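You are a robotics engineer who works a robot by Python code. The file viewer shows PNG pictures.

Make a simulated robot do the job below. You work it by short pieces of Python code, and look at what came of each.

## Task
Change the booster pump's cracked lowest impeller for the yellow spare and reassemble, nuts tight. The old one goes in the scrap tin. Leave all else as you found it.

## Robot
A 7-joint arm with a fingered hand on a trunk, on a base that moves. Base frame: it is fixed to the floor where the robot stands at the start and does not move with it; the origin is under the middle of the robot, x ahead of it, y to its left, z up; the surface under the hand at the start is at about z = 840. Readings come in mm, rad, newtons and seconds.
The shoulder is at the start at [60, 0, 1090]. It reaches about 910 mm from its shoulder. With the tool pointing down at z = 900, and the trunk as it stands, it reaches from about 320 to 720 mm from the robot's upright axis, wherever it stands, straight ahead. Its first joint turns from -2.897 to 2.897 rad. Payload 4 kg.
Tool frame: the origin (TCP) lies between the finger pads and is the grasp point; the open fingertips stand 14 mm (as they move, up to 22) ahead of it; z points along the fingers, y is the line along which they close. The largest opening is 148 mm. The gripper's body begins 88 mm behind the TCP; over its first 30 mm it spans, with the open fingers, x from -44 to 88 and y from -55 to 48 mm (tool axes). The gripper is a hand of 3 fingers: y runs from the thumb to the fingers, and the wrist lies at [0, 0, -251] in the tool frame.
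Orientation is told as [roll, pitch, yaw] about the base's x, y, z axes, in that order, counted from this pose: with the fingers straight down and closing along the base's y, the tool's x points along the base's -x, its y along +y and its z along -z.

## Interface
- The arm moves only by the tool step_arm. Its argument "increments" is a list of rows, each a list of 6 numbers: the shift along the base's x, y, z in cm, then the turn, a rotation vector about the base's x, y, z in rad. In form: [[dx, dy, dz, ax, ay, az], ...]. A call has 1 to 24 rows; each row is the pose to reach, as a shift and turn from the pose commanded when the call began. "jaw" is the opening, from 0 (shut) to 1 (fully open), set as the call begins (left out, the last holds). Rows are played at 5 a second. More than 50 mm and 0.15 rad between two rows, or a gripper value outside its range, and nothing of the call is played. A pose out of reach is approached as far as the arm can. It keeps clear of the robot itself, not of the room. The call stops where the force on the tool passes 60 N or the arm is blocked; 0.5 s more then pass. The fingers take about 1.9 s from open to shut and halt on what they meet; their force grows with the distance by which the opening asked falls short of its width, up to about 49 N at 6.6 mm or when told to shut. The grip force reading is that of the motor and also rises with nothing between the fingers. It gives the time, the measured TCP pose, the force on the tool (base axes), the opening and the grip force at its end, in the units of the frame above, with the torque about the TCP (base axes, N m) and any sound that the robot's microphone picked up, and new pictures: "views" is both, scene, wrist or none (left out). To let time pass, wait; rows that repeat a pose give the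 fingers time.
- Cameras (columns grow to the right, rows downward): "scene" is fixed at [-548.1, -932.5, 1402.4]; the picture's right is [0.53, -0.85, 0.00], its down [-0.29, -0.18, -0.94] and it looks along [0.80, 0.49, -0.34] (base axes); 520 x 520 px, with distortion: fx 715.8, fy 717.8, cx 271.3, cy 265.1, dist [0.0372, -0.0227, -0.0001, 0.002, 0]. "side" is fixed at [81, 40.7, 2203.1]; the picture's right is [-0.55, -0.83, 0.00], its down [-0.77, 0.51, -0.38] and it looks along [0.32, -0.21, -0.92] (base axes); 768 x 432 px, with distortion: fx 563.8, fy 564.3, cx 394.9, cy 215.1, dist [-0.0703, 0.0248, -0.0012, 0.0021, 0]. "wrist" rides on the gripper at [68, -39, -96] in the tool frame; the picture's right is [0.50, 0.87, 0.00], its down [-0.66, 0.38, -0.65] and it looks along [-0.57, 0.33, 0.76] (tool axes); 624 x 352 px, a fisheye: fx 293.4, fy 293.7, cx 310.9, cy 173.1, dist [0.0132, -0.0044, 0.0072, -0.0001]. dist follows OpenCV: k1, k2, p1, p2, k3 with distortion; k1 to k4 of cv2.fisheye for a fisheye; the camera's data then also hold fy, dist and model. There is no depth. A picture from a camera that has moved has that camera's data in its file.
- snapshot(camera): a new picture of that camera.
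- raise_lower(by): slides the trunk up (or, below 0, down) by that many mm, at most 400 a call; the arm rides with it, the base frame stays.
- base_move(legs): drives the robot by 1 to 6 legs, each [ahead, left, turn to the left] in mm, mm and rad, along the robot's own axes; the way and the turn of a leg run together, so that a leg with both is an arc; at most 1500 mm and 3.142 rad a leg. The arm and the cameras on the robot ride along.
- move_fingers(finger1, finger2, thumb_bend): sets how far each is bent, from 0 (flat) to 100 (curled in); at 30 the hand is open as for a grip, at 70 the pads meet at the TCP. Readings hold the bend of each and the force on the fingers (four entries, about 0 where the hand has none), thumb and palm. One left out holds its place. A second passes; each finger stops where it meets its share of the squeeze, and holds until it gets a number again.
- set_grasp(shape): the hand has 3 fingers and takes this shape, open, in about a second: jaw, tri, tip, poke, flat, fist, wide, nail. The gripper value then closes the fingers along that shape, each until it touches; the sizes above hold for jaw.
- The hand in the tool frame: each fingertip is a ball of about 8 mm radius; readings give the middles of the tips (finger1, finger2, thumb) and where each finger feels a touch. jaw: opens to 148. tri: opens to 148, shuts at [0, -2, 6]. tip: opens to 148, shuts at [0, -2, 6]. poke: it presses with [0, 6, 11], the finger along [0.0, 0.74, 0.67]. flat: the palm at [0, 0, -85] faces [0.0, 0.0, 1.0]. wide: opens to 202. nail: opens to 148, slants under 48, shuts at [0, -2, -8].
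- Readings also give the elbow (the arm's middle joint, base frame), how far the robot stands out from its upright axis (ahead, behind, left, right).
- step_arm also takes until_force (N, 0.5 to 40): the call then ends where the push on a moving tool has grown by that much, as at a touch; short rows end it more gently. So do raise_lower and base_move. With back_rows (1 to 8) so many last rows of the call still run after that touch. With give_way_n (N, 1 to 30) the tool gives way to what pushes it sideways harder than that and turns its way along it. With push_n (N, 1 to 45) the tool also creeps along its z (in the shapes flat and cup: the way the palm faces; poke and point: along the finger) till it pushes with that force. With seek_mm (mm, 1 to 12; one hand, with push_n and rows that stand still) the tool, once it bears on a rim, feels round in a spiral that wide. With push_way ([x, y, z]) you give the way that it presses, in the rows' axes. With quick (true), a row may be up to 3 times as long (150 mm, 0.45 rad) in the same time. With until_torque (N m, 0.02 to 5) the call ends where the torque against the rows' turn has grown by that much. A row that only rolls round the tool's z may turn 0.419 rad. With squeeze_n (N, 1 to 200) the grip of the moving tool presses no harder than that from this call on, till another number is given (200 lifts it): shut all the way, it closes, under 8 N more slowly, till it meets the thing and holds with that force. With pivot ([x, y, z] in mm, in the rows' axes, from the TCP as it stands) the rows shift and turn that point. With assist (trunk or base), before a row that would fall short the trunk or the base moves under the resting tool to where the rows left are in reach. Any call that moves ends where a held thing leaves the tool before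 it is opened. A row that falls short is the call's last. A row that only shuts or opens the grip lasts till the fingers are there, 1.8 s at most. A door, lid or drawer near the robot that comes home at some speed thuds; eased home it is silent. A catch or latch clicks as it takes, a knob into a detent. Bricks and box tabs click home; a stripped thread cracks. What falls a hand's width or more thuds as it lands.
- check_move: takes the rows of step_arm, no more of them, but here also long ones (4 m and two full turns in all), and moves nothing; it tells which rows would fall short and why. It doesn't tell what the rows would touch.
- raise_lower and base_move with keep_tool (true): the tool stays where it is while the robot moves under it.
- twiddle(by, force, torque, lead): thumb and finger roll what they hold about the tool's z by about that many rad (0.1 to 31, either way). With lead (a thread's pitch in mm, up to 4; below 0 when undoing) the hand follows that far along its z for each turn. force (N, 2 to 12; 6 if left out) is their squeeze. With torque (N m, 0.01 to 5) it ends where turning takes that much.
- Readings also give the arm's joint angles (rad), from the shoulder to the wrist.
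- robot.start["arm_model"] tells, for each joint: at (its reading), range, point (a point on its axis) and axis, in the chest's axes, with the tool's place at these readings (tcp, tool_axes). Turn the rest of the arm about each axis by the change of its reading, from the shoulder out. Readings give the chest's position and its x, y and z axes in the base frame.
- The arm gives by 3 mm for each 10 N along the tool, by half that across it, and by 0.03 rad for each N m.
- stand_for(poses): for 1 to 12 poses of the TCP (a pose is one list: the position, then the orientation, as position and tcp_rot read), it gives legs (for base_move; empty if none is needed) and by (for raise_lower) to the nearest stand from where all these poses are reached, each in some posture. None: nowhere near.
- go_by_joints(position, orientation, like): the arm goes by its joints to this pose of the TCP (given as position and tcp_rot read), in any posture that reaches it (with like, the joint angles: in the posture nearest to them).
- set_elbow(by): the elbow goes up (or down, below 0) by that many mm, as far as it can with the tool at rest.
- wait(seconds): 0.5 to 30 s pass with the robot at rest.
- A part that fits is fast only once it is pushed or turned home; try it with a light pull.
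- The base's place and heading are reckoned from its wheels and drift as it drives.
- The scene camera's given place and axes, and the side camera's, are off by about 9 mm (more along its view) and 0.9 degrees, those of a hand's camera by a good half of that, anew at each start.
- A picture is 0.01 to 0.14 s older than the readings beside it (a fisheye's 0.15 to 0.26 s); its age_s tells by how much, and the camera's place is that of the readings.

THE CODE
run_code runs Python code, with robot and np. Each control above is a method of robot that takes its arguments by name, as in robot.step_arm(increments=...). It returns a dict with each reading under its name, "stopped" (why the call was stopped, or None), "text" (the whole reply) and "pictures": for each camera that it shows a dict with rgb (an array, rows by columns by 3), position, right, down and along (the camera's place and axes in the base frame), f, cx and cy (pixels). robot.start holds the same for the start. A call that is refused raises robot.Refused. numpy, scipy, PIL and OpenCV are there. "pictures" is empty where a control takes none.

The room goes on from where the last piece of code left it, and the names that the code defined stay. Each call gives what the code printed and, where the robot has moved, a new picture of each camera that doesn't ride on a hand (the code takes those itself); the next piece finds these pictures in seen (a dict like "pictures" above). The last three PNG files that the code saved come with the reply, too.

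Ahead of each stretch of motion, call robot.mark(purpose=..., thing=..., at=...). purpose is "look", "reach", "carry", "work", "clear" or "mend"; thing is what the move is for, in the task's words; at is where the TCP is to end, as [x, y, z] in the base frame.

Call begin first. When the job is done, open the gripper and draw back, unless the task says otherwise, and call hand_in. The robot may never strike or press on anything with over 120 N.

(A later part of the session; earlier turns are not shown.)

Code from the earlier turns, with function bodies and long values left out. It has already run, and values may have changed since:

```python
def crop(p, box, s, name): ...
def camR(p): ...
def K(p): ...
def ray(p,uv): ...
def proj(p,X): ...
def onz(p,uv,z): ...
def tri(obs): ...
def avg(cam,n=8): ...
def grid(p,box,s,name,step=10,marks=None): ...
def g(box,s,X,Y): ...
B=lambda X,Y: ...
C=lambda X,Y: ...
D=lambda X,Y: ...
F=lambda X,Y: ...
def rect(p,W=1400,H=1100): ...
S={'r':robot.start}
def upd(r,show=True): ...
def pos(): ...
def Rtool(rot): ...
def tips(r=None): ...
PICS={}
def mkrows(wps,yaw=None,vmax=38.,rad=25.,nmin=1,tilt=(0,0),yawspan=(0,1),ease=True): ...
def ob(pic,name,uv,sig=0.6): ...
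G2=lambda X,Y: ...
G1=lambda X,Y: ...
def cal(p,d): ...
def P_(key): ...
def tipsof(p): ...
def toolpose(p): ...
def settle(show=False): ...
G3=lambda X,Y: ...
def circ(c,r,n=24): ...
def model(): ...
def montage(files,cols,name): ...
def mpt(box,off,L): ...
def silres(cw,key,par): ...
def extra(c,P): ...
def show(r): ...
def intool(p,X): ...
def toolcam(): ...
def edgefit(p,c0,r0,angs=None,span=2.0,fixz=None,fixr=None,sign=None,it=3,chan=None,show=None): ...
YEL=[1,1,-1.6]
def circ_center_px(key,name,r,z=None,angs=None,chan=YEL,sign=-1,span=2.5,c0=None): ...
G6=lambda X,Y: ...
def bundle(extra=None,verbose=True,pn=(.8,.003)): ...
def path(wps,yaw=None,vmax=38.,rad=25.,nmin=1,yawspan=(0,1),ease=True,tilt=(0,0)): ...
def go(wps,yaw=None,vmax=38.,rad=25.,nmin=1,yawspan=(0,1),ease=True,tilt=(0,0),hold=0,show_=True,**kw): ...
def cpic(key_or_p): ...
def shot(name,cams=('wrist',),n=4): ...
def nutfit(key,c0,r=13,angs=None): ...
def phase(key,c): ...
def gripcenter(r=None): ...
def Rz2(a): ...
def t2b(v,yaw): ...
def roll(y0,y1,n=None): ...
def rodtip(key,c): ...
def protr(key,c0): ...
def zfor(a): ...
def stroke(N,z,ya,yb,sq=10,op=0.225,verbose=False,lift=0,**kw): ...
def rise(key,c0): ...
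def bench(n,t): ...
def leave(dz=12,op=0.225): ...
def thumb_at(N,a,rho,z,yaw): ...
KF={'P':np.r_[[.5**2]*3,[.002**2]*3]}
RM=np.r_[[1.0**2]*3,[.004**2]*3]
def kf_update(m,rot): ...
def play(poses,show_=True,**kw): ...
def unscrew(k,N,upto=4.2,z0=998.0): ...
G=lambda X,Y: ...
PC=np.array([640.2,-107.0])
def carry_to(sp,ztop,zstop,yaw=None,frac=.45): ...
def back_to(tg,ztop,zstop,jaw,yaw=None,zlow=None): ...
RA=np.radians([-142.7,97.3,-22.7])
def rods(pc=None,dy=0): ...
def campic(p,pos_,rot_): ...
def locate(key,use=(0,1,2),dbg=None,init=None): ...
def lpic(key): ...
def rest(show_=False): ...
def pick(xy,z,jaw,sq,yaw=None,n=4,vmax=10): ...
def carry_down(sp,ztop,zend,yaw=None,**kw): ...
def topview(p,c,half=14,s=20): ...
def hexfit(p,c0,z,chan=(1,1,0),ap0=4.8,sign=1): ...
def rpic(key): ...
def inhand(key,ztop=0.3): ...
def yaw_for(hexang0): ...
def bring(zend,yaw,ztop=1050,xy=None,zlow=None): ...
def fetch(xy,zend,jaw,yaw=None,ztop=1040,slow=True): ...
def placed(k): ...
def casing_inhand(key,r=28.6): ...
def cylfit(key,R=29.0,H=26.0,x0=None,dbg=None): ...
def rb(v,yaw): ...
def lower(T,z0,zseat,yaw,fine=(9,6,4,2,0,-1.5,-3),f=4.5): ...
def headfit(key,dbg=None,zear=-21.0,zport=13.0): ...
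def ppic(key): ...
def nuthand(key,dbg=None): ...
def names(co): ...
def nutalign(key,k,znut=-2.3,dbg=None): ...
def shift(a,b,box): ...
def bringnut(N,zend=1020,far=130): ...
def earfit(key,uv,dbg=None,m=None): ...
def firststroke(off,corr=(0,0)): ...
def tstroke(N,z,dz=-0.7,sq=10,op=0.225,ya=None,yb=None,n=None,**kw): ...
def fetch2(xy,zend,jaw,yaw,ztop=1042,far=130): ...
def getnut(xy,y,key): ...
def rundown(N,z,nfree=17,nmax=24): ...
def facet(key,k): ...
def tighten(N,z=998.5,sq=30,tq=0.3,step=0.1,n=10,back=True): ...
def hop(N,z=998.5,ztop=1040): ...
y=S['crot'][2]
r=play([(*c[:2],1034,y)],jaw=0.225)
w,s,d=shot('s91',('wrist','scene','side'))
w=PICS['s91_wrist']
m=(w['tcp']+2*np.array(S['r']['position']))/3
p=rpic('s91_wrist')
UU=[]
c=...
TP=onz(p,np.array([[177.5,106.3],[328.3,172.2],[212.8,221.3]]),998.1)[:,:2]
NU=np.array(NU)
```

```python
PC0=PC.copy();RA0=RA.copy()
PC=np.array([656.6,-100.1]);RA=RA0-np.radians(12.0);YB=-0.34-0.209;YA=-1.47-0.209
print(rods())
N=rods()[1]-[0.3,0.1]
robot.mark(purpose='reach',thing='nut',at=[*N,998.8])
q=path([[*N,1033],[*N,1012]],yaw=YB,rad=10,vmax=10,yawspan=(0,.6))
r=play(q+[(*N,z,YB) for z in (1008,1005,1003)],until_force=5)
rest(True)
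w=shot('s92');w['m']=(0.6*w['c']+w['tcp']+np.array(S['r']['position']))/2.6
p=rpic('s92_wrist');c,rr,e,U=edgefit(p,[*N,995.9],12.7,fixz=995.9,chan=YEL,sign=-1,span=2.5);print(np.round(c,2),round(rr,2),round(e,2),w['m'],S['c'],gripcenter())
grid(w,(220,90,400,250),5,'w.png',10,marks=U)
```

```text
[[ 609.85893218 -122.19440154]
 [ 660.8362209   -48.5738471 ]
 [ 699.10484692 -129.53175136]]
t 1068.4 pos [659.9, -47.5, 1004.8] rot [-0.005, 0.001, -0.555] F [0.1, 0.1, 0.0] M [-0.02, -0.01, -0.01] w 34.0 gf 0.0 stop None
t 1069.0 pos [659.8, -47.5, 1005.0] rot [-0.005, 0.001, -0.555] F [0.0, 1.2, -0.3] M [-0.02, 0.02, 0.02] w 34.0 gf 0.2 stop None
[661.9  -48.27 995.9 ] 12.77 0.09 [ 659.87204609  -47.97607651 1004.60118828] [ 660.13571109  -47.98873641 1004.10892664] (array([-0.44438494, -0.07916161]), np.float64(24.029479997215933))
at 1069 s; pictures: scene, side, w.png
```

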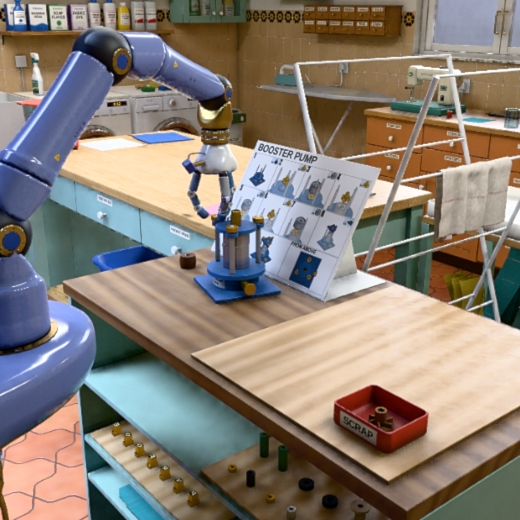

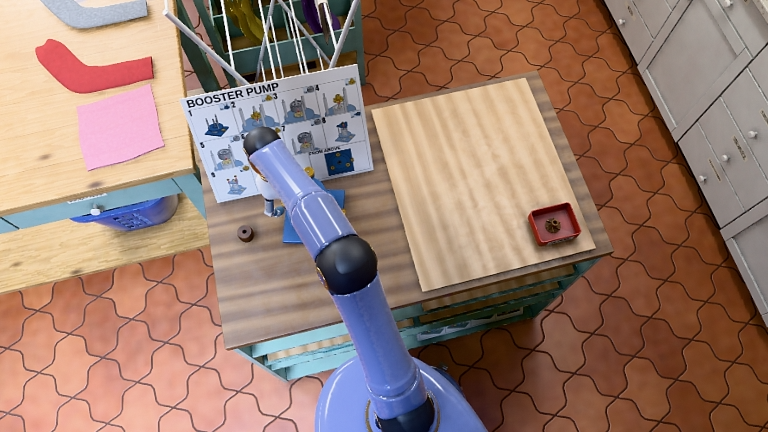

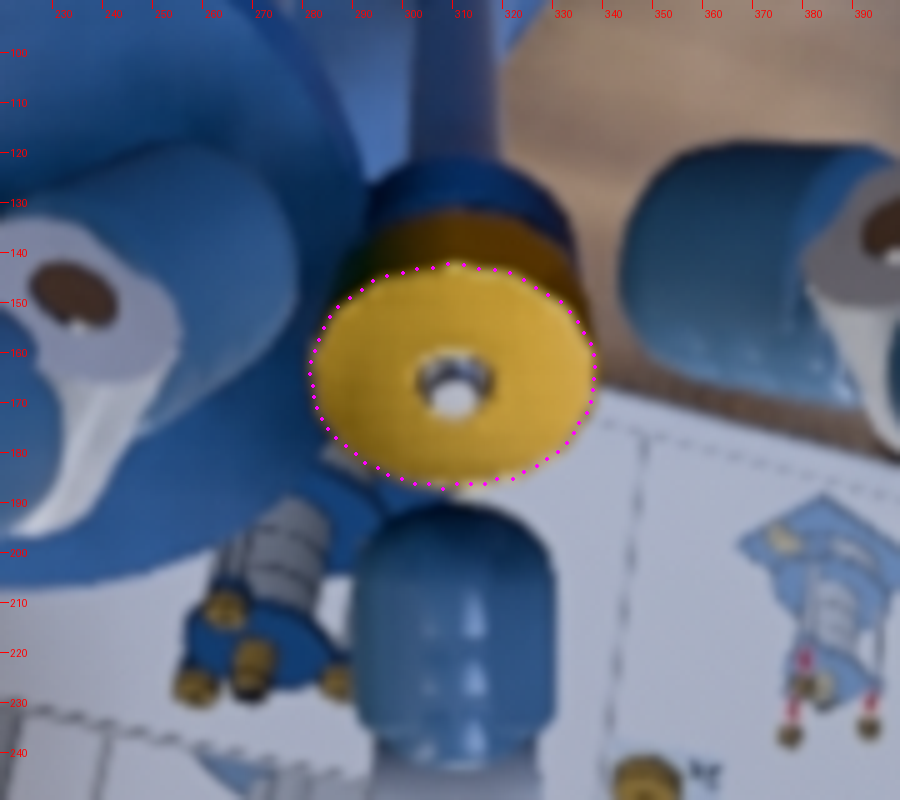

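```python
N=S['c'][:2]+[1.1,-0.4];z=998.4
r=play([(*N,zz,YB) for zz in (1002,1000.3,999.1,z)],until_force=3.5)
z=S['c'][2]
r=play([(*N,z,YB)]*3,jaw=0.10,squeeze_n=14);show(r);print(gripcenter(r))
w=shot('s93');print(nuthand('s93_wrist'),S['c'],S['crot'])
grid(w,(240,100,380,230),6,'w.png',10)
```

```text
t 1070.4 pos [661.2, -48.6, 997.6] rot [0.003, -0.003, -0.547] F [0.9, -0.3, 0.8] M [-0.04, 0.01, 0.02] w 34.1 gf 0.0 stop None
t 1071.5 pos [660.5, -50.0, 997.0] rot [0.003, -0.003, -0.547] F [0.3, 1.8, 0.5] M [0.01, 0.03, -0.03] w 21.4 gf 8.8 stop None
{'fingertips': [[15.5, 9.0, 5.2], [-15.0, 7.7, 5.3], [0.2, -16.0, 4.5]], 'bend': [65.0, 66.0, 64.0], 'finger forces': [5.6, 4.7, 0.1, 0.0, 4.4, 0.1]}
['mean force: [0.13, 0.61, 0.96]', 'touch: [[11.5, 6.2, 4.8], [-11.2, 5.9, 4.8], [0.2, -12.1, 5.2]]', "joints allow a turn about the tool's z of: [4.538, -2.443]"]
(array([0.56505232, 0.95838798]), np.float64(16.96231665110803))
(array([ 0.18,  1.56, -3.02]), 0.17, array([0.24, 1.81]), np.float64(3.67)) [661.09943595 -48.6871894  997.9930825 ] [ 0.00055475 -0.00055475 -0.54863016]
at 1071 s; pictures: scene, side, w.png
```

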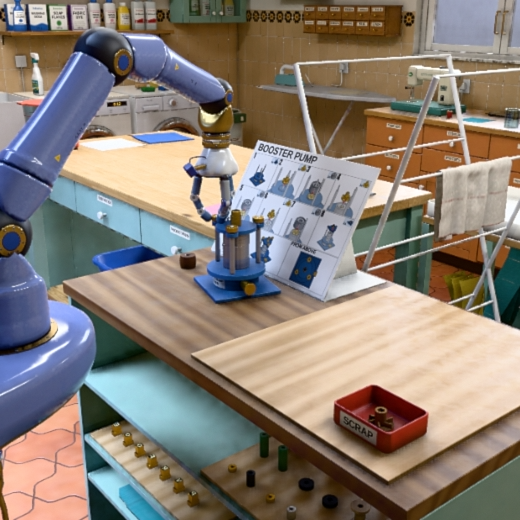

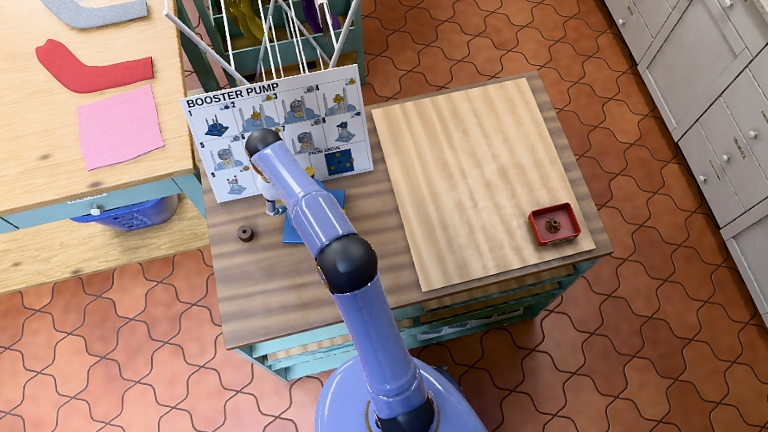

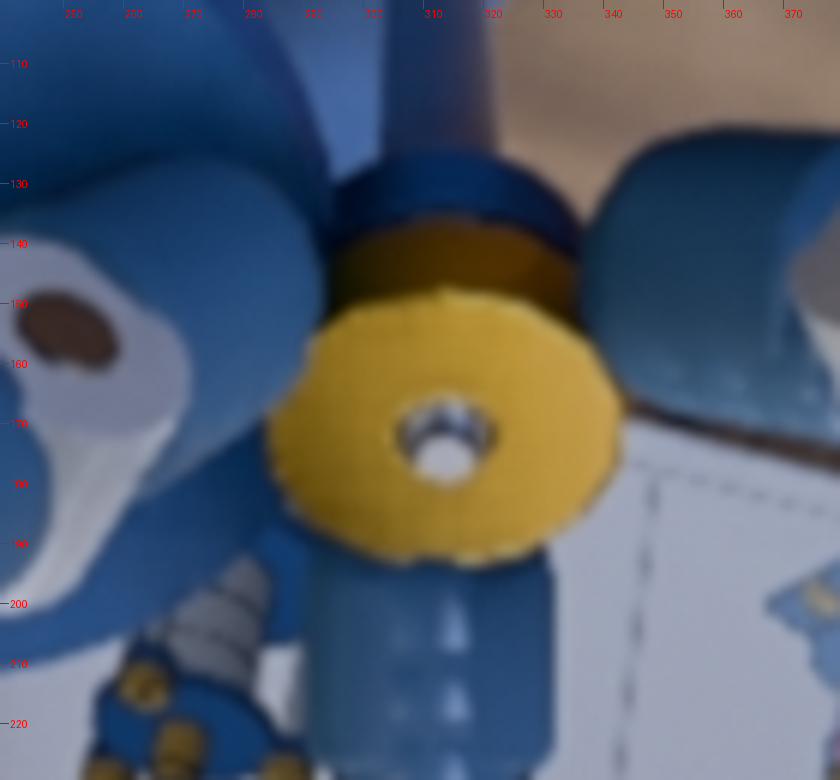

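```python
robot.mark(purpose='work',thing='nut',at=[*N,998.2])
N=S['c'][:2]+[-0.1,0.8];z=S['c'][2]+0.1
r=play([(*N,z,YB)]*2,squeeze_n=26);show(r);print(gripcenter(r))
```

```text
t 1072.5 pos [660.9, -49.5, 996.9] rot [0.003, -0.003, -0.547] F [-0.2, 2.2, 0.5] M [0.01, -0.01, 0.01] w 19.6 gf 24.0 stop None
{'fingertips': [[13.1, 7.7, 5.3], [-11.1, 7.2, 3.5], [0.0, -13.9, 3.4]], 'bend': [67.0, 68.0, 65.0], 'finger forces': [18.5, 17.3, 0.1, 0.0, 18.8, 0.1]}
['touch: [[10.2, 6.4, 4.8], [-10.0, 6.2, 3.5], [-0.1, -12.4, 4.7]]', "joints allow a turn about the tool's z of: [4.538, -2.443]"]
(array([1.15031385, 0.17480966]), np.float64(14.12173816492983))
at 1073 s; pictures: scene, side
```

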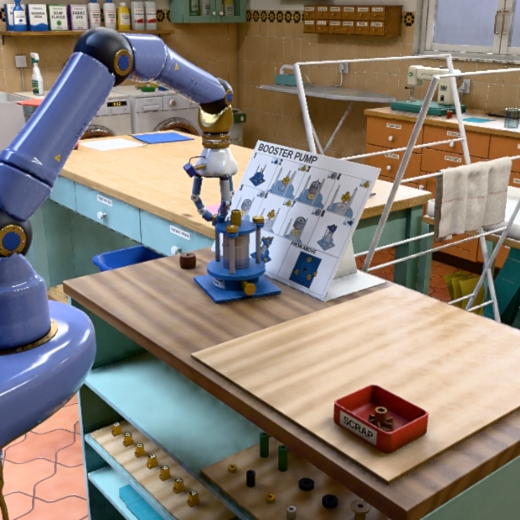

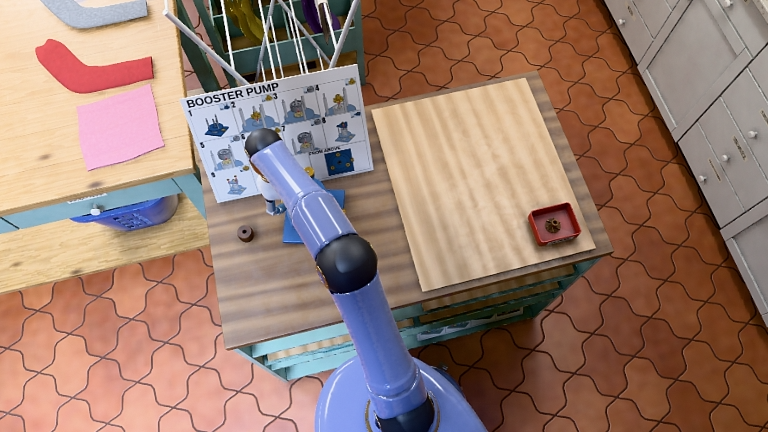

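```python
N=N+[0,0.3]
r=play([(*N,z,YB-0.1*(i+1)) for i in range(5)],until_torque=0.3,until_force=8);show(r);print(gripcenter(r))
w,s=shot('s94',('wrist','scene'),n=2);print(shift('s91_scene','s94_scene',(188,262,284,307)),protr('s94_wrist',[*rods()[1],S['c'][2]-2.3]))
grid(w,(240,100,380,230),5,'a.png',10);grid(PICS['s93_wrist'],(240,100,380,230),5,'b.png',10);montage(['b.png','a.png'],2,'m.png')
```

```text
t 1074.4 pos [663.4, -50.1, 997.1] rot [-0.001, -0.001, -0.973] F [-0.4, 1.1, 0.2] M [-0.01, 0.05, 0.34] w 19.3 gf 25.9 stop stopped in row 5: the torque grew by the amount asked; the commanded pose is now the measured one
STOP: stopped in row 5: the torque grew by the amount asked; the commanded pose is now the measured one
{'fingertips': [[16.0, 4.2, 3.9], [-6.9, 10.2, 2.5], [0.3, -15.2, 3.4]], 'bend': [66.0, 69.0, 65.0], 'finger forces': [25.0, 22.3, 0.0, 0.0, 30.3, 0.0]}
['touch: [[13.4, 3.8, 4.0], [-7.4, 8.0, 3.2], [1.6, -12.2, 4.5]]', "joints allow a turn about the tool's z of: [4.189, -2.793]", 'stopped in row 5: the torque grew by the amount asked; the commanded pose is now the measured one']
(array([ 2.4344111 , -0.87449764]), np.float64(14.483636579334943))
(array([-0.01, -0.04], dtype=float32), 0.997) (array([660.3, -47.1, 996.9]), np.float64(2.3), array([312.14754202, 173.26754202]))
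at 1074 s; pictures: scene, side, m.png
```

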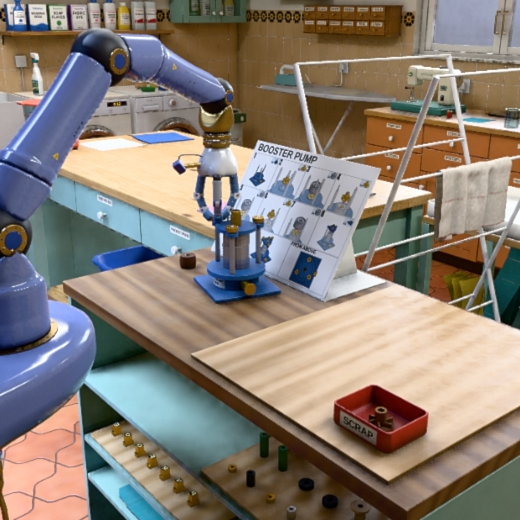

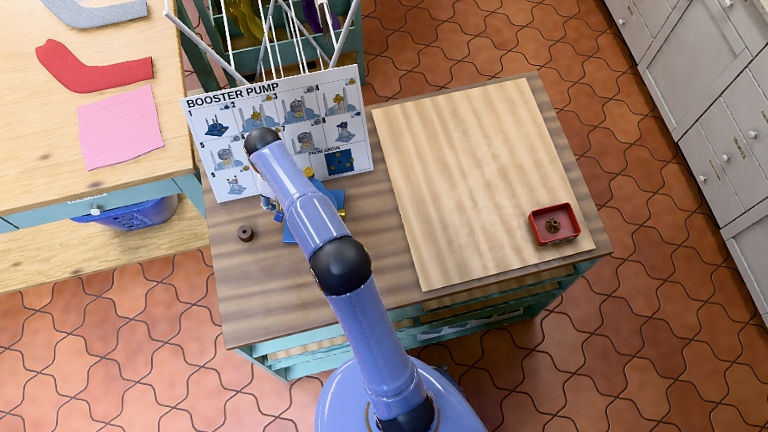

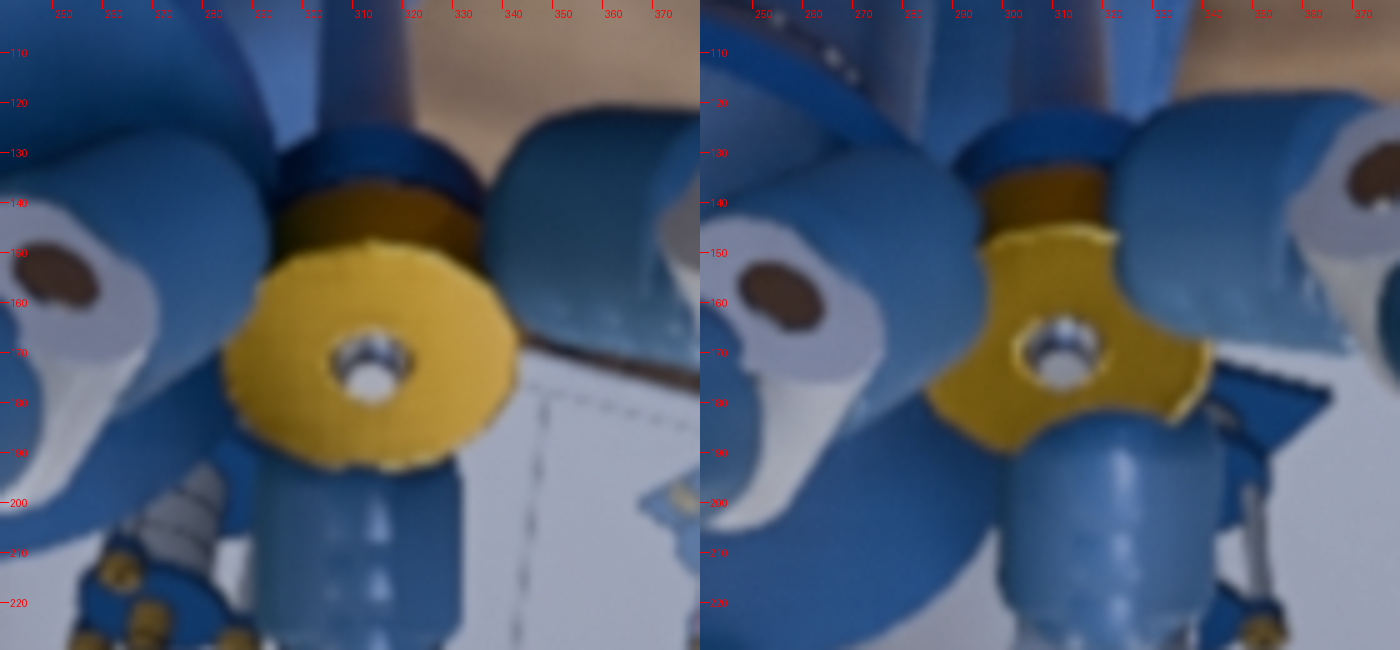

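```python
N=rods()[0]-[0.2,0.2]
robot.mark(purpose='reach',thing='nut',at=[*N,998.3])
c=S['c'].copy();y=S['crot'][2]
q=path([[*c[:2],1041],[*N,1041],[*N,1013]],yaw=YB,rad=[14,14],yawspan=(.2,.8),vmax=20)
r=play([(*c,y)]*3+q+[(*N,zz,YB) for zz in (1009,1006,1004.5)],jaw=0.235)
rest(True)
w,s=shot('s95',('wrist','scene'));w['m']=(0.6*w['c']+w['tcp']+np.array(S['r']['position']))/2.6
p=rpic('s95_wrist');c,rr,e,U=edgefit(p,[*N,995.9],12.7,fixz=995.9,chan=YEL,sign=-1,span=3);print(np.round(c,2),round(rr,2),round(e,2),w['m'],S['c'],gripcenter(),shift('s91_scene','s95_scene',(188,262,284,307)))
print(protr('s95_wrist',c))
grid(w,(220,90,400,250),5,'w.png',10,marks=U)
```

```text
t 1078.7 pos [609.1, -122.0, 1005.5] rot [-0.005, -0.001, -0.562] F [0.4, -0.6, 1.2] M [-0.01, -0.03, -0.01] w 35.1 gf 0.1 stop None
t 1079.2 pos [609.1, -122.0, 1005.2] rot [-0.003, -0.001, -0.562] F [0.3, -0.2, 0.3] M [-0.01, -0.04, 0.0] w 35.1 gf 0.1 stop None
[ 609.81 -122.25  995.9 ] 12.84 0.14 [ 609.62271978 -122.47470237 1005.51078187] [ 609.33271387 -122.16421082 1004.99609876] (array([-0.5753852 ,  0.68786289]), np.float64(25.206741427831524)) (array([ 0.02, -0.03], dtype=float32), 1.0)
(array([ 609.1, -122. ,  996. ]), np.float64(2.15), array([311.20553483, 164.44856077]))
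at 1079 s; pictures: scene, side, w.png
```

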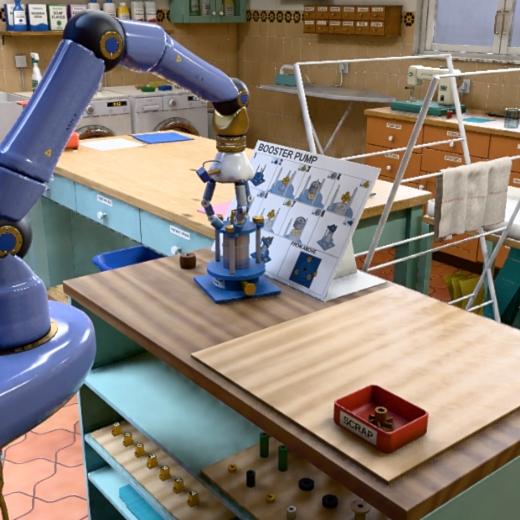

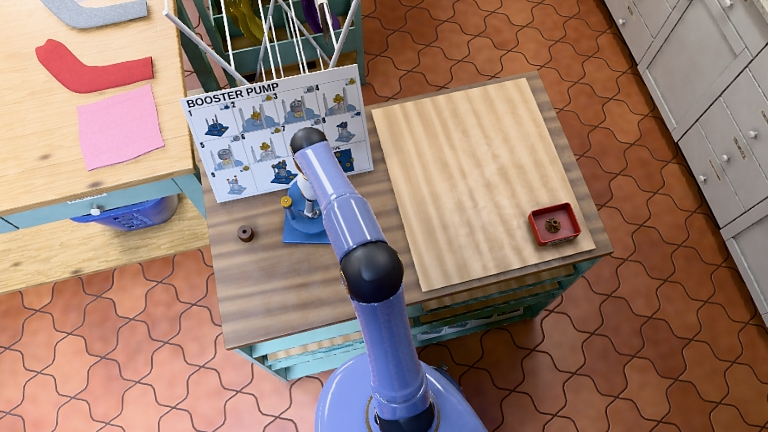

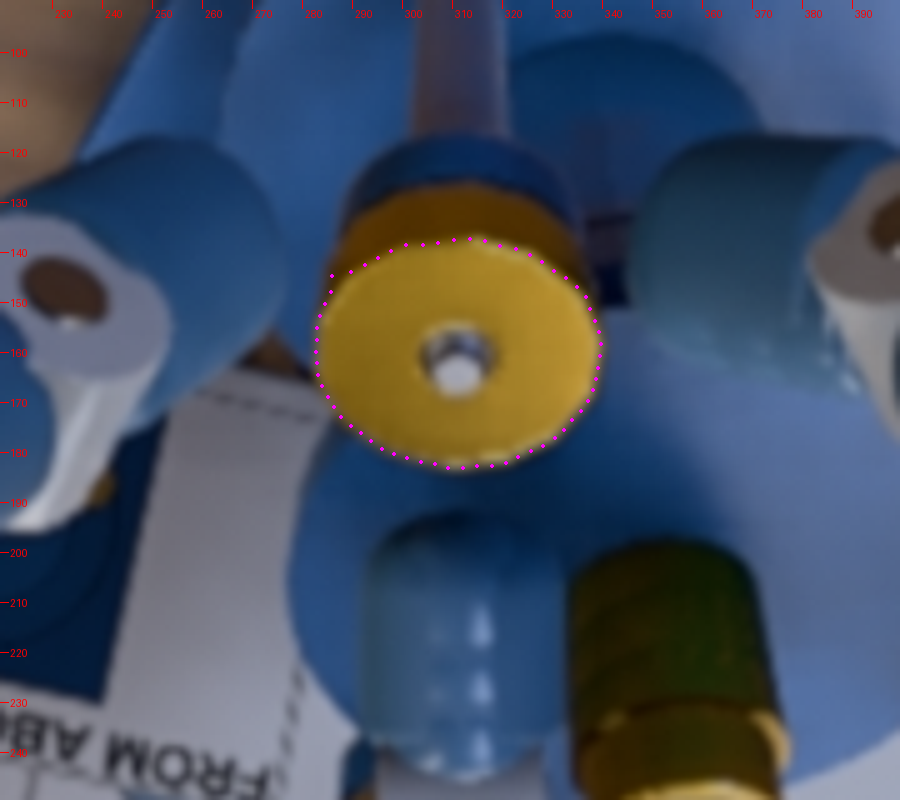

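```python
N=S['c'][:2]+[0.1,0.15];z=998.0
r=play([(*N,zz,YB) for zz in (1002.3,1000.3,998.9,z)],until_force=3.5)
z=S['c'][2]
robot.mark(purpose='work',thing='nut',at=[*N,z])
r=play([(*N,z,YB)]*3,jaw=0.10,squeeze_n=26);show(r);print(gripcenter(r))
ff=np.array(r['finger forces'])[[0,1,4]]
if r['stopped'] is None and np.linalg.norm(r['force'])<4 and ff.min()>0.6*ff.max() and np.linalg.norm(gripcenter(r)[0])<2:
    r=play([(*N,z,YB-0.1*(i+1)) for i in range(11)],until_torque=0.32,until_force=8);show(r);print(gripcenter(r))
w,s=shot('s96',('wrist','scene'),n=2);print(shift('s91_scene','s96_scene',(188,262,284,307)),protr('s96_wrist',[*rods()[0],S['c'][2]-2.3]))
grid(w,(240,100,380,230),5,'a.png',10)
```

```text
t 1080.3 pos [610.1, -121.6, 998.2] rot [0.004, -0.007, -0.552] F [0.9, 0.9, 1.9] M [0.02, -0.05, -0.03] w 35.2 gf 0.0 stop None
t 1082.0 pos [610.7, -121.3, 998.5] rot [0.005, -0.003, -0.552] F [-0.4, 1.0, -0.1] M [0.01, -0.02, -0.03] w 17.5 gf 19.2 stop None
{'fingertips': [[13.1, 8.1, 4.8], [-12.4, 7.1, 4.6], [0.0, -16.6, 4.4]], 'bend': [67.0, 67.0, 65.0], 'finger forces': [16.3, 17.3, 0.1, 0.1, 19.3, 0.0]}
['mean force: [-0.66, 0.05, 0.69]', 'touch: [[11.2, 5.8, 4.7], [-8.0, 5.3, 4.8], [0.4, -14.3, 5.3]]', "joints allow a turn about the tool's z of: [4.887, -2.443]"]
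(array([ 0.6928861 , -1.14359546]), np.float64(15.471927237566863))
t 1084.7 pos [610.2, -124.6, 996.9] rot [0.001, -0.003, -1.648] F [1.3, -2.3, 1.1] M [-0.01, 0.05, 0.17] w 16.2 gf 13.8 stop None
{'fingertips': [[13.5, 4.4, 4.6], [-7.1, 9.5, 4.1], [0.0, -16.6, 4.4]], 'bend': [67.0, 69.0, 65.0], 'finger forces': [12.5, 14.1, 0.0, 0.0, 17.3, 0.0]}
['touch: [[12.7, 3.7, 5.8], [-5.8, 7.7, 4.5], [0.0, -14.1, 5.0]]', "joints allow a turn about the tool's z of: [3.84, -3.491]"]
(array([ 0.90019444, -2.33941071]), np.float64(14.288973264410153))
(array([ 0.02, -0.01], dtype=float32), 1.0) (array([ 608.8, -122. ,  995.5]), np.float64(2.6), array([309.21055195, 174.81237825]))
at 1085 s; pictures: scene, side, a.png
```

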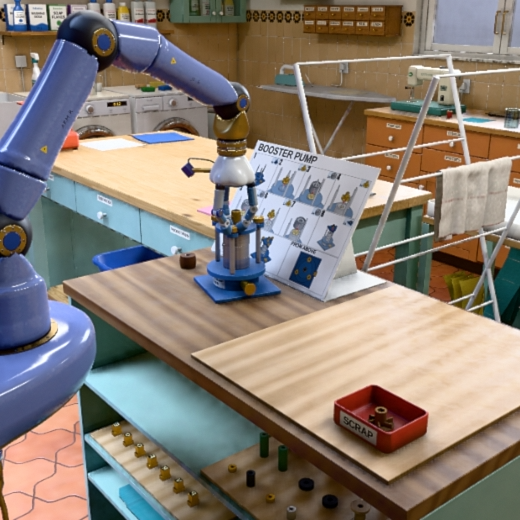

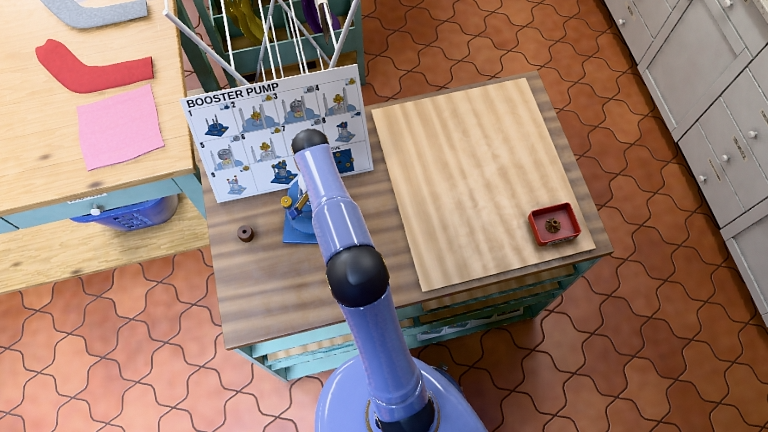

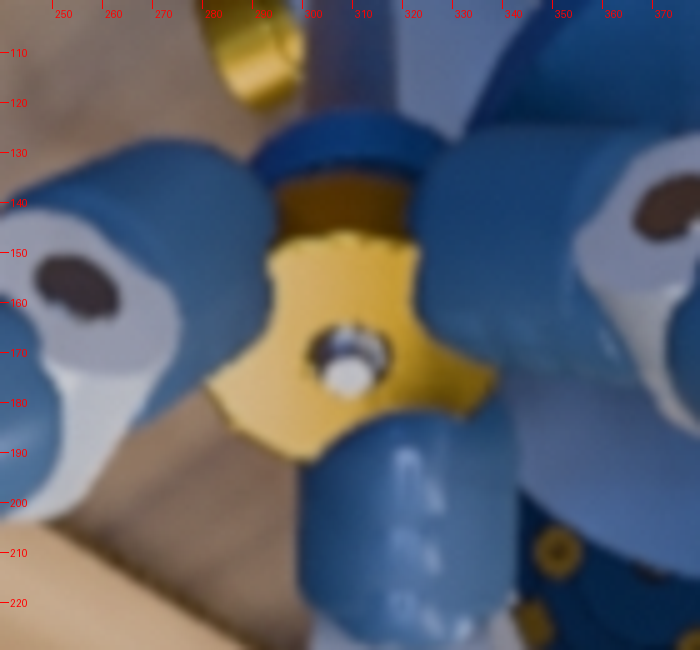

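```python
y=S['crot'][2];c=S['c'].copy();N=np.array([609.6,-122.3]);z=998.1;t=np.array([*N,z]);ys=roll(y,YB-0.15,3)
r=play([(*c,y)]*2+[(*(c+(t-c)*(i+1)/len(ys)),a) for i,a in enumerate(ys)],jaw=0.225)
y=YB-0.15
if r['stopped'] is None and np.linalg.norm(r['force'])<3:
    r=play([(*N,z,y)]*3,jaw=0.05,squeeze_n=26);show(r);print(gripcenter(r))
    ff=np.array(r['finger forces'])[[0,1,4]]
    if r['stopped'] is None and np.linalg.norm(r['force'])<4 and ff.min()>0.6*ff.max() and np.linalg.norm(gripcenter(r)[0])<2:
        r=play([(*N,z,y-0.1*(i+1)) for i in range(7)],until_torque=0.3,until_force=8);show(r);print(gripcenter(r))
w,s=shot('s97',('wrist','scene'),n=2);print(shift('s91_scene','s97_scene',(188,262,284,307)),protr('s97_wrist',[*rods()[0],S['c'][2]-2.3]))
grid(w,(240,100,380,230),5,'a.png',10)
```

```text
t 1087.0 pos [610.2, -123.0, 997.2] rot [0.004, -0.002, -0.694] F [0.5, -0.5, 0.5] M [-0.02, -0.04, -0.03] w 34.0 gf 0.0 stop None
t 1088.0 pos [609.8, -125.3, 998.6] rot [0.004, -0.002, -0.701] F [-2.8, -3.5, 9.6] M [-0.07, 0.11, 0.07] w 13.3 gf 26.3 stop None
{'fingertips': [[13.6, 9.4, 5.9], [-10.9, 2.9, 3.8], [0.2, -11.6, 5.9]], 'bend': [66.0, 69.0, 67.0], 'finger forces': [0.0, 0.0, 0.1, 0.1, 0.0, 0.0]}
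['mean force: [-0.48, -0.59, 3.05]', "joints allow a turn about the tool's z of: [4.712, -2.618]"]
(array([2.53441741, 1.68565746]), np.float64(13.489188221553302))
(array([0.01, 0.01], dtype=float32), 1.0) (array([ 609.4, -120.7,  996. ]), np.float64(2.4), array([313.95810193, 174.77993999]))
at 1088 s; pictures: scene, side, a.png
```

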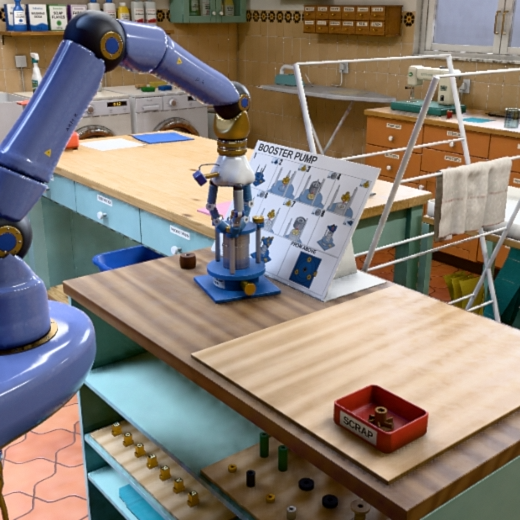

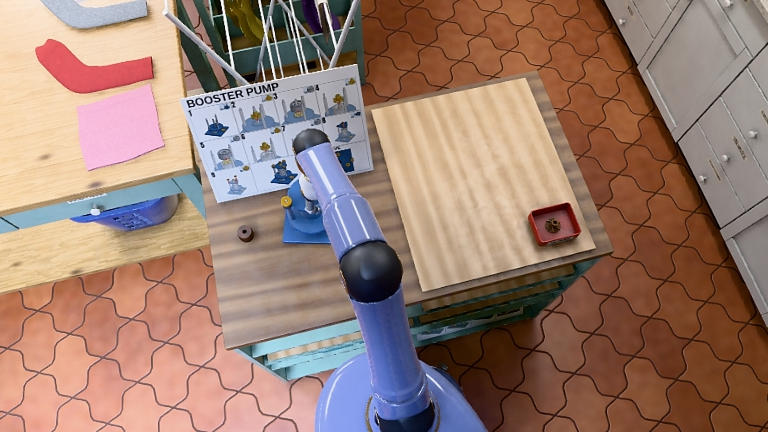

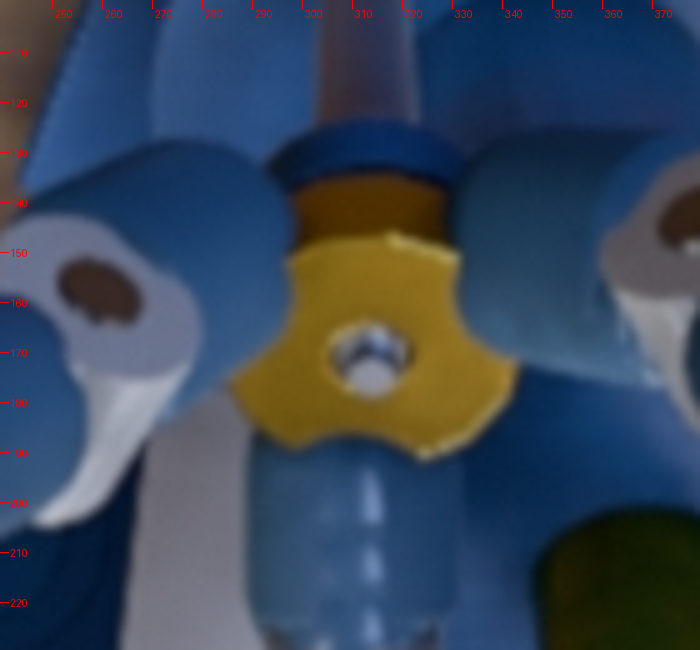

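```python
r=rest(True);show(r);print(gripcenter(r))
w=shot('s98',n=2);grid(w,(240,100,380,230),5,'a.png',10);print(S['c'])
```

```text
t 1088.5 pos [608.2, -126.0, 999.1] rot [0.003, -0.004, -0.696] F [-2.7, -4.7, 5.1] M [-0.1, -0.09, 0.15] w 12.4 gf 25.7 stop None
{'fingertips': [[11.5, 11.9, 6.0], [-7.0, -9.6, -1.5], [0.0, -10.0, 4.0]], 'bend': [66.0, 74.0, 67.0], 'finger forces': [25.2, 50.4, 0.0, 0.1, 23.3, 0.0]}
['mean force: [-2.16, -3.58, 4.46]', 'touch: [[10.8, 11.6, 5.9], [-3.4, -7.4, 5.1], [-0.7, -9.1, 4.9]]']
(array([-2.63413553,  5.35262825]), np.float64(15.576965816089047))
[ 609.6 -122.3  998.1]
at 1088 s; pictures: scene, side, a.png
```

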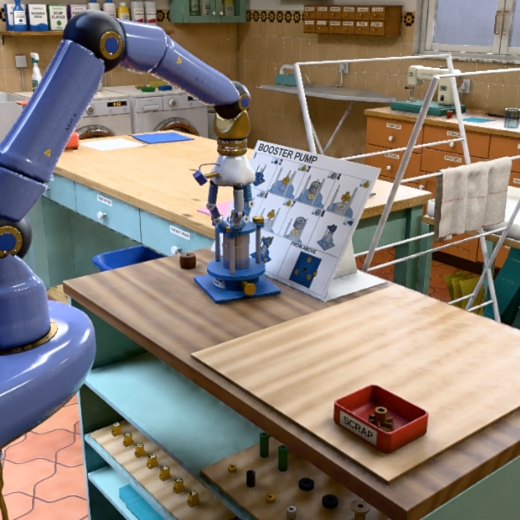

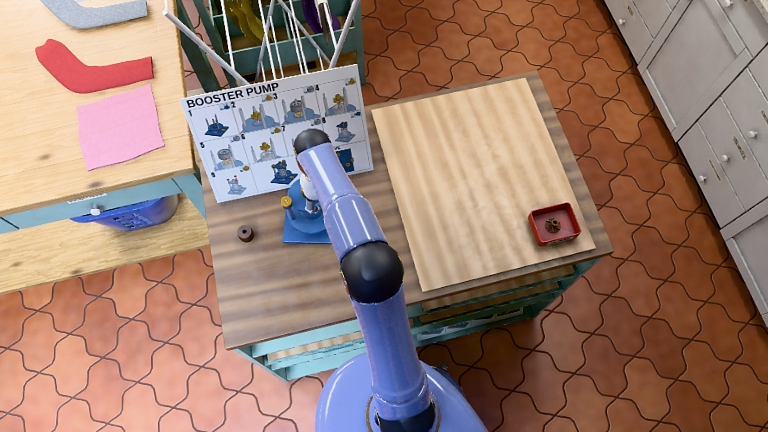

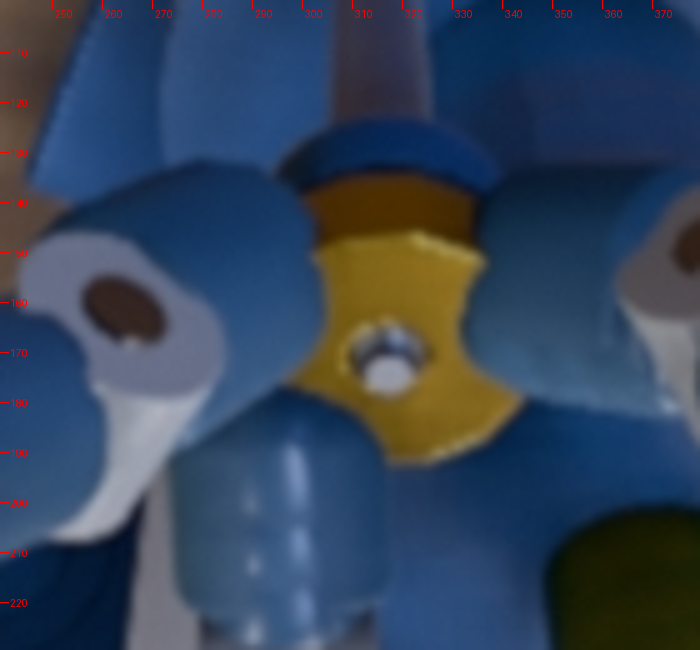

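```python
robot.mark(purpose='mend',thing='nut',at=[*N,z])
r=play([(*S['c'],S['crot'][2])]*2,jaw=0.225);show(r)
rest(True)
w,s=shot('s99',('wrist','scene'));w['m']=(0.6*w['c']+w['tcp']+np.array(S['r']['position']))/2.6
p=rpic('s99_wrist');c,rr,e,U=edgefit(p,[*N,995.9],12.7,fixz=995.9,chan=YEL,sign=-1,span=3);print(np.round(c,2),round(rr,2),round(e,2),w['m'],S['c'],gripcenter(),shift('s91_scene','s99_scene',(188,262,284,307)))
print(protr('s99_wrist',c),nuthand('s99_wrist'),S['r']['fingertips'])
grid(w,(220,90,400,250),5,'w.png',10,marks=U)
for k in ('t9','t10','s93','s94','s96','s97'): print(k,nuthand(k+'_wrist')[2:],PICS[k+'_wrist']['c'])
```

```text
t 1090.9 pos [608.3, -126.1, 999.0] rot [0.001, -0.007, -0.69] F [-0.7, -0.2, 0.1] M [-0.04, 0.0, -0.06] w 33.7 gf 0.0 stop None
{'fingertips': [[21.0, 13.3, 6.0], [-22.0, 13.3, 6.3], [0.0, -24.5, 5.7]], 'bend': [61.0, 61.0, 61.0], 'finger forces': [0.0, 0.0, 0.0, 0.0, 0.0, 0.0]}
['mean force: [-0.67, 0.09, 0.61]', "joints allow a turn about the tool's z of: [4.887, -2.618]"]
t 1091.4 pos [608.3, -126.2, 999.1] rot [0.001, -0.007, -0.69] F [0.1, 0.1, -0.3] M [-0.03, -0.01, -0.02] w 33.1 gf 0.2 stop None
[ 609.47 -121.99  995.9 ] 12.86 0.11 [ 608.69635973 -125.82454576  998.87256891] [ 609.2447911  -123.35196483  998.35957574] (array([0.28111944, 0.07715587]), np.float64(24.57876356847303)) (array([ 0.02, -0.01], dtype=float32), 0.999)
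(array([ 609.7, -119.5,  995.8]), np.float64(2.15), array([319.87200521, 174.12052951])) (array([-2.08,  3.37, -2.71]), 0.12, array([-0.9 ,  4.18]), np.float64(3.22)) [[21.0, 13.3, 6.0], [-21.1, 12.2, 5.9], [0.0, -24.5, 5.7]]
t9 (array([-1.4 , -0.82]), np.float64(3.42)) [ 688.166 -128.068  998.6  ]
t10 (array([-1.09, -0.77]), np.float64(3.43)) [ 688.383 -128.284  998.65 ]
s93 (array([0.24, 1.81]), np.float64(3.67)) [661.09943595 -48.6871894  997.9930825 ]
s94 (array([-2.24, -0.63]), np.float64(3.09)) [662.19971797 -48.8435947  997.59654125]
s96 (array([-0.37, -0.6 ]), np.float64(3.69)) [ 609.43271387 -122.01421082  998.        ]
s97 (array([-2.24,  1.65]), np.float64(2.73)) [ 609.6 -122.3  998.1]
at 1091 s; pictures: scene, side, w.png
```

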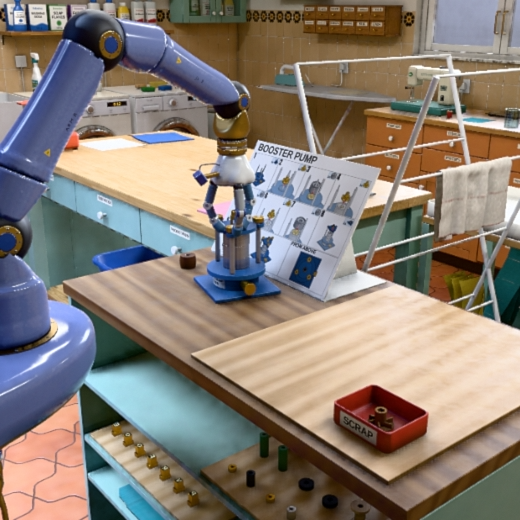

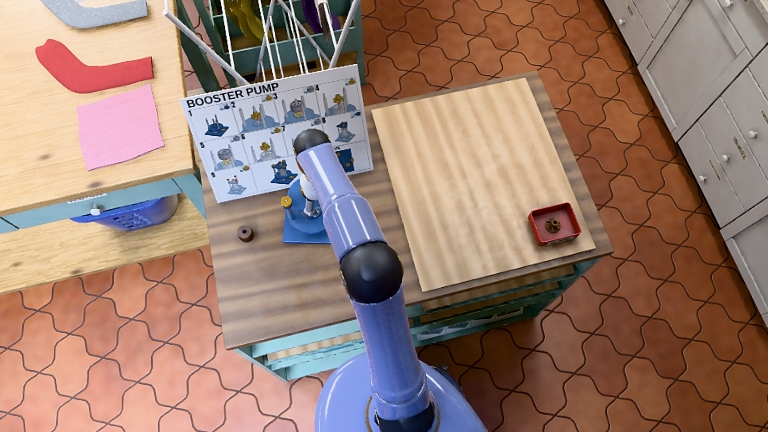

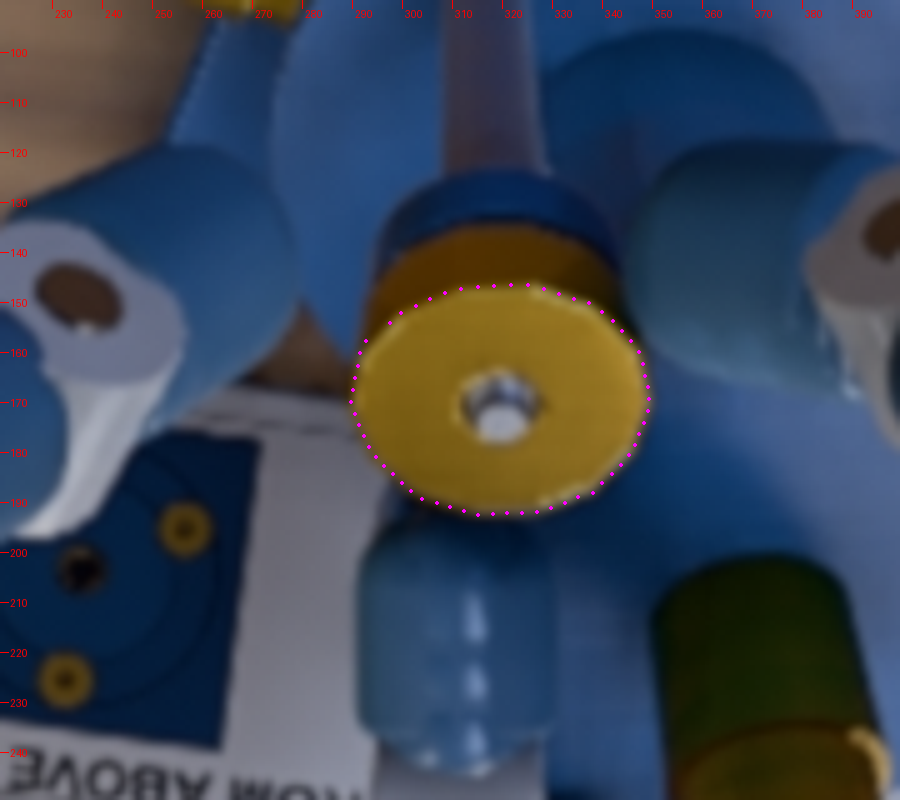

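```python
S['c']=np.array([609.6,-122.3,998.1]);S['crot']=np.array([0,0,YB-0.15]);KF['P']=RM*.1
N=np.array([609.7,-121.3]);z=998.2
r=play([(609.65,-121.6,998.4,YB-0.1),(*N,998.4,YB-0.05),(*N,z,YB)])
rest(True)
w=shot('s100');w['m']=(0.6*w['c']+w['tcp']+np.array(S['r']['position']))/2.6
p=rpic('s100_wrist');c,rr,e,U=edgefit(p,[*N,995.9],12.7,fixz=995.9,chan=YEL,sign=-1,span=3);print(np.round(c,2),round(rr,2),round(e,2),w['m'],S['c'],S['crot'])
print(nuthand('s100_wrist'))
grid(w,(240,100,380,230),5,'w.png',10,marks=U)
```

```text
t 1092.5 pos [609.8, -121.3, 998.5] rot [0.004, -0.002, -0.551] F [-0.4, 0.5, 0.9] M [0.01, 0.03, 0.0] w 33.1 gf 0.1 stop None
t 1093.0 pos [610.0, -121.3, 998.5] rot [0.004, -0.002, -0.553] F [0.4, 0.4, 0.3] M [0.01, -0.03, 0.01] w 33.1 gf 0.0 stop None
[ 610.38 -121.97  995.9 ] 12.92 0.11 [ 609.89103265 -122.15535781  998.3838635 ] [ 609.73358296 -121.3         998.25037444] [ 6.70135276e-04 -3.35067638e-04 -5.49502601e-01]
(array([-0.33,  0.02, -1.61]), 0.12, array([-0.32,  0.16]), np.float64(3.49))
at 1093 s; pictures: scene, side, w.png
```

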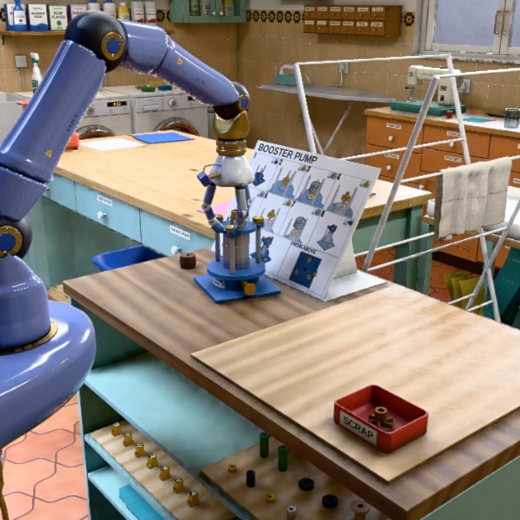

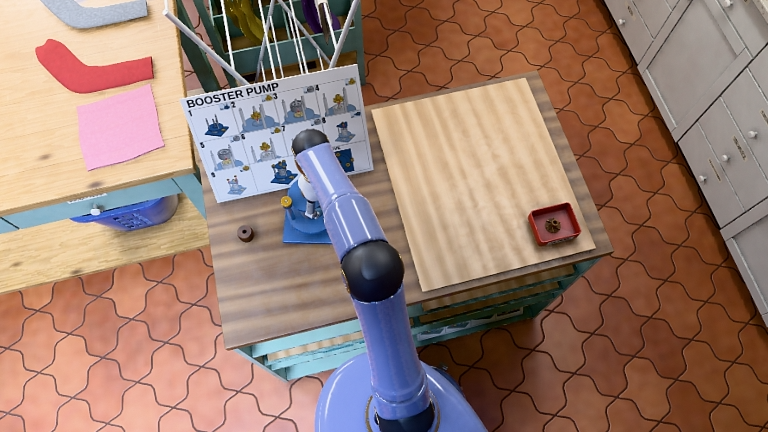

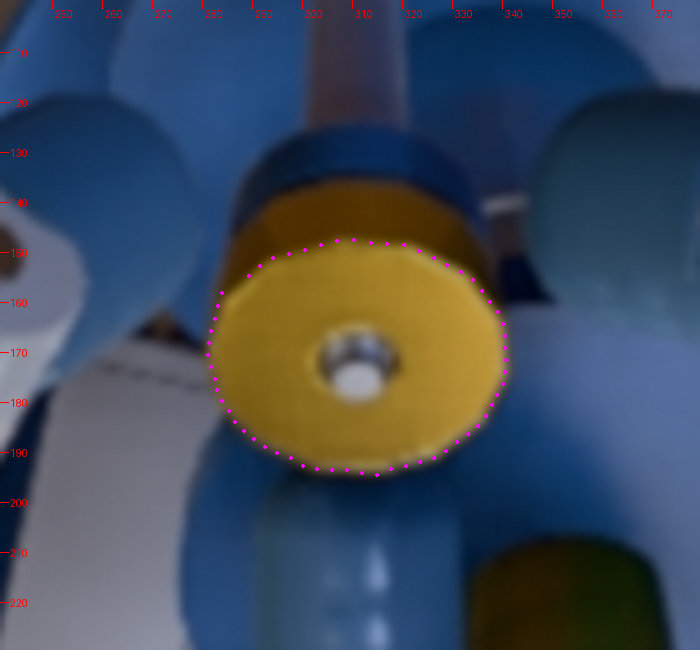

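```python
robot.mark(purpose='work',thing='nut',at=[*N,z])
N=S['c'][:2]+[0,0.15];z=S['c'][2]
r=play([(*N,z,YB)]*2,jaw=0.06,squeeze_n=12);print(r['finger forces'],r['fingertips'])
ff=np.array(r['finger forces'])[[0,1,4]];done=False
if r['stopped'] is None and np.linalg.norm(r['force'])<4 and ff.min()>0.5*ff.max() and np.linalg.norm(gripcenter(r)[0])<2:
    r=play([(*N,z,YB-0.1*(i+1)) for i in range(8)],squeeze_n=27,until_torque=0.3,until_force=8);rt=r
    print(r['finger forces'],r['fingertips'])
    r=play([(*S['c'],S['crot'][2])]*2,jaw=0.235)
rest(True)
w,s=shot('s101',('wrist','scene'));print(shift('s91_scene','s101_scene',(188,262,284,307)),protr('s101_wrist',[*rods()[0],S['c'][2]-2.3]))
grid(w,(240,100,380,230),5,'a.png',10)
```

```text
t 1093.9 pos [609.9, -121.1, 998.3] rot [0.004, 0.0, -0.553] F [-0.9, 1.4, 0.1] M [-0.03, 0.03, 0.01] w 19.0 gf 11.5 stop None
[10.1, 9.7, 0.1, 0.0, 10.7, 0.1] [[12.9, 8.1, 4.8], [-12.2, 8.0, 5.0], [-0.1, -14.8, 5.2]]
t 1096.2 pos [610.7, -124.5, 997.1] rot [-0.004, -0.002, -1.116] F [2.0, 0.9, 0.3] M [0.03, 0.03, 0.3] w 17.7 gf 26.8 stop stopped in row 7: the torque grew by the amount asked; the commanded pose is now the measured one
STOP: stopped in row 7: the torque grew by the amount asked; the commanded pose is now the measured one
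[24.3, 27.9, 0.0, 0.1, 32.4, 0.0] [[13.3, 6.4, 4.8], [-9.1, 9.9, 2.8], [-0.1, -14.8, 5.2]]
t 1097.1 pos [610.4, -122.6, 997.2] rot [-0.001, 0.0, -1.126] F [-0.1, -0.1, -0.1] M [-0.01, 0.03, -0.02] w 26.5 gf 0.1 stop None
t 1097.7 pos [609.2, -123.1, 998.3] rot [0.0, 0.0, -1.128] F [-0.8, 0.7, 2.0] M [0.1, -0.03, -0.01] w 34.9 gf 0.1 stop None
(array([ 0.  , -0.01], dtype=float32), 0.999) (array([ 609.8, -122.2,  996.1]), np.float64(2.35), array([311.13699796, 175.41754595]))
at 1098 s; pictures: scene, side, a.png
```

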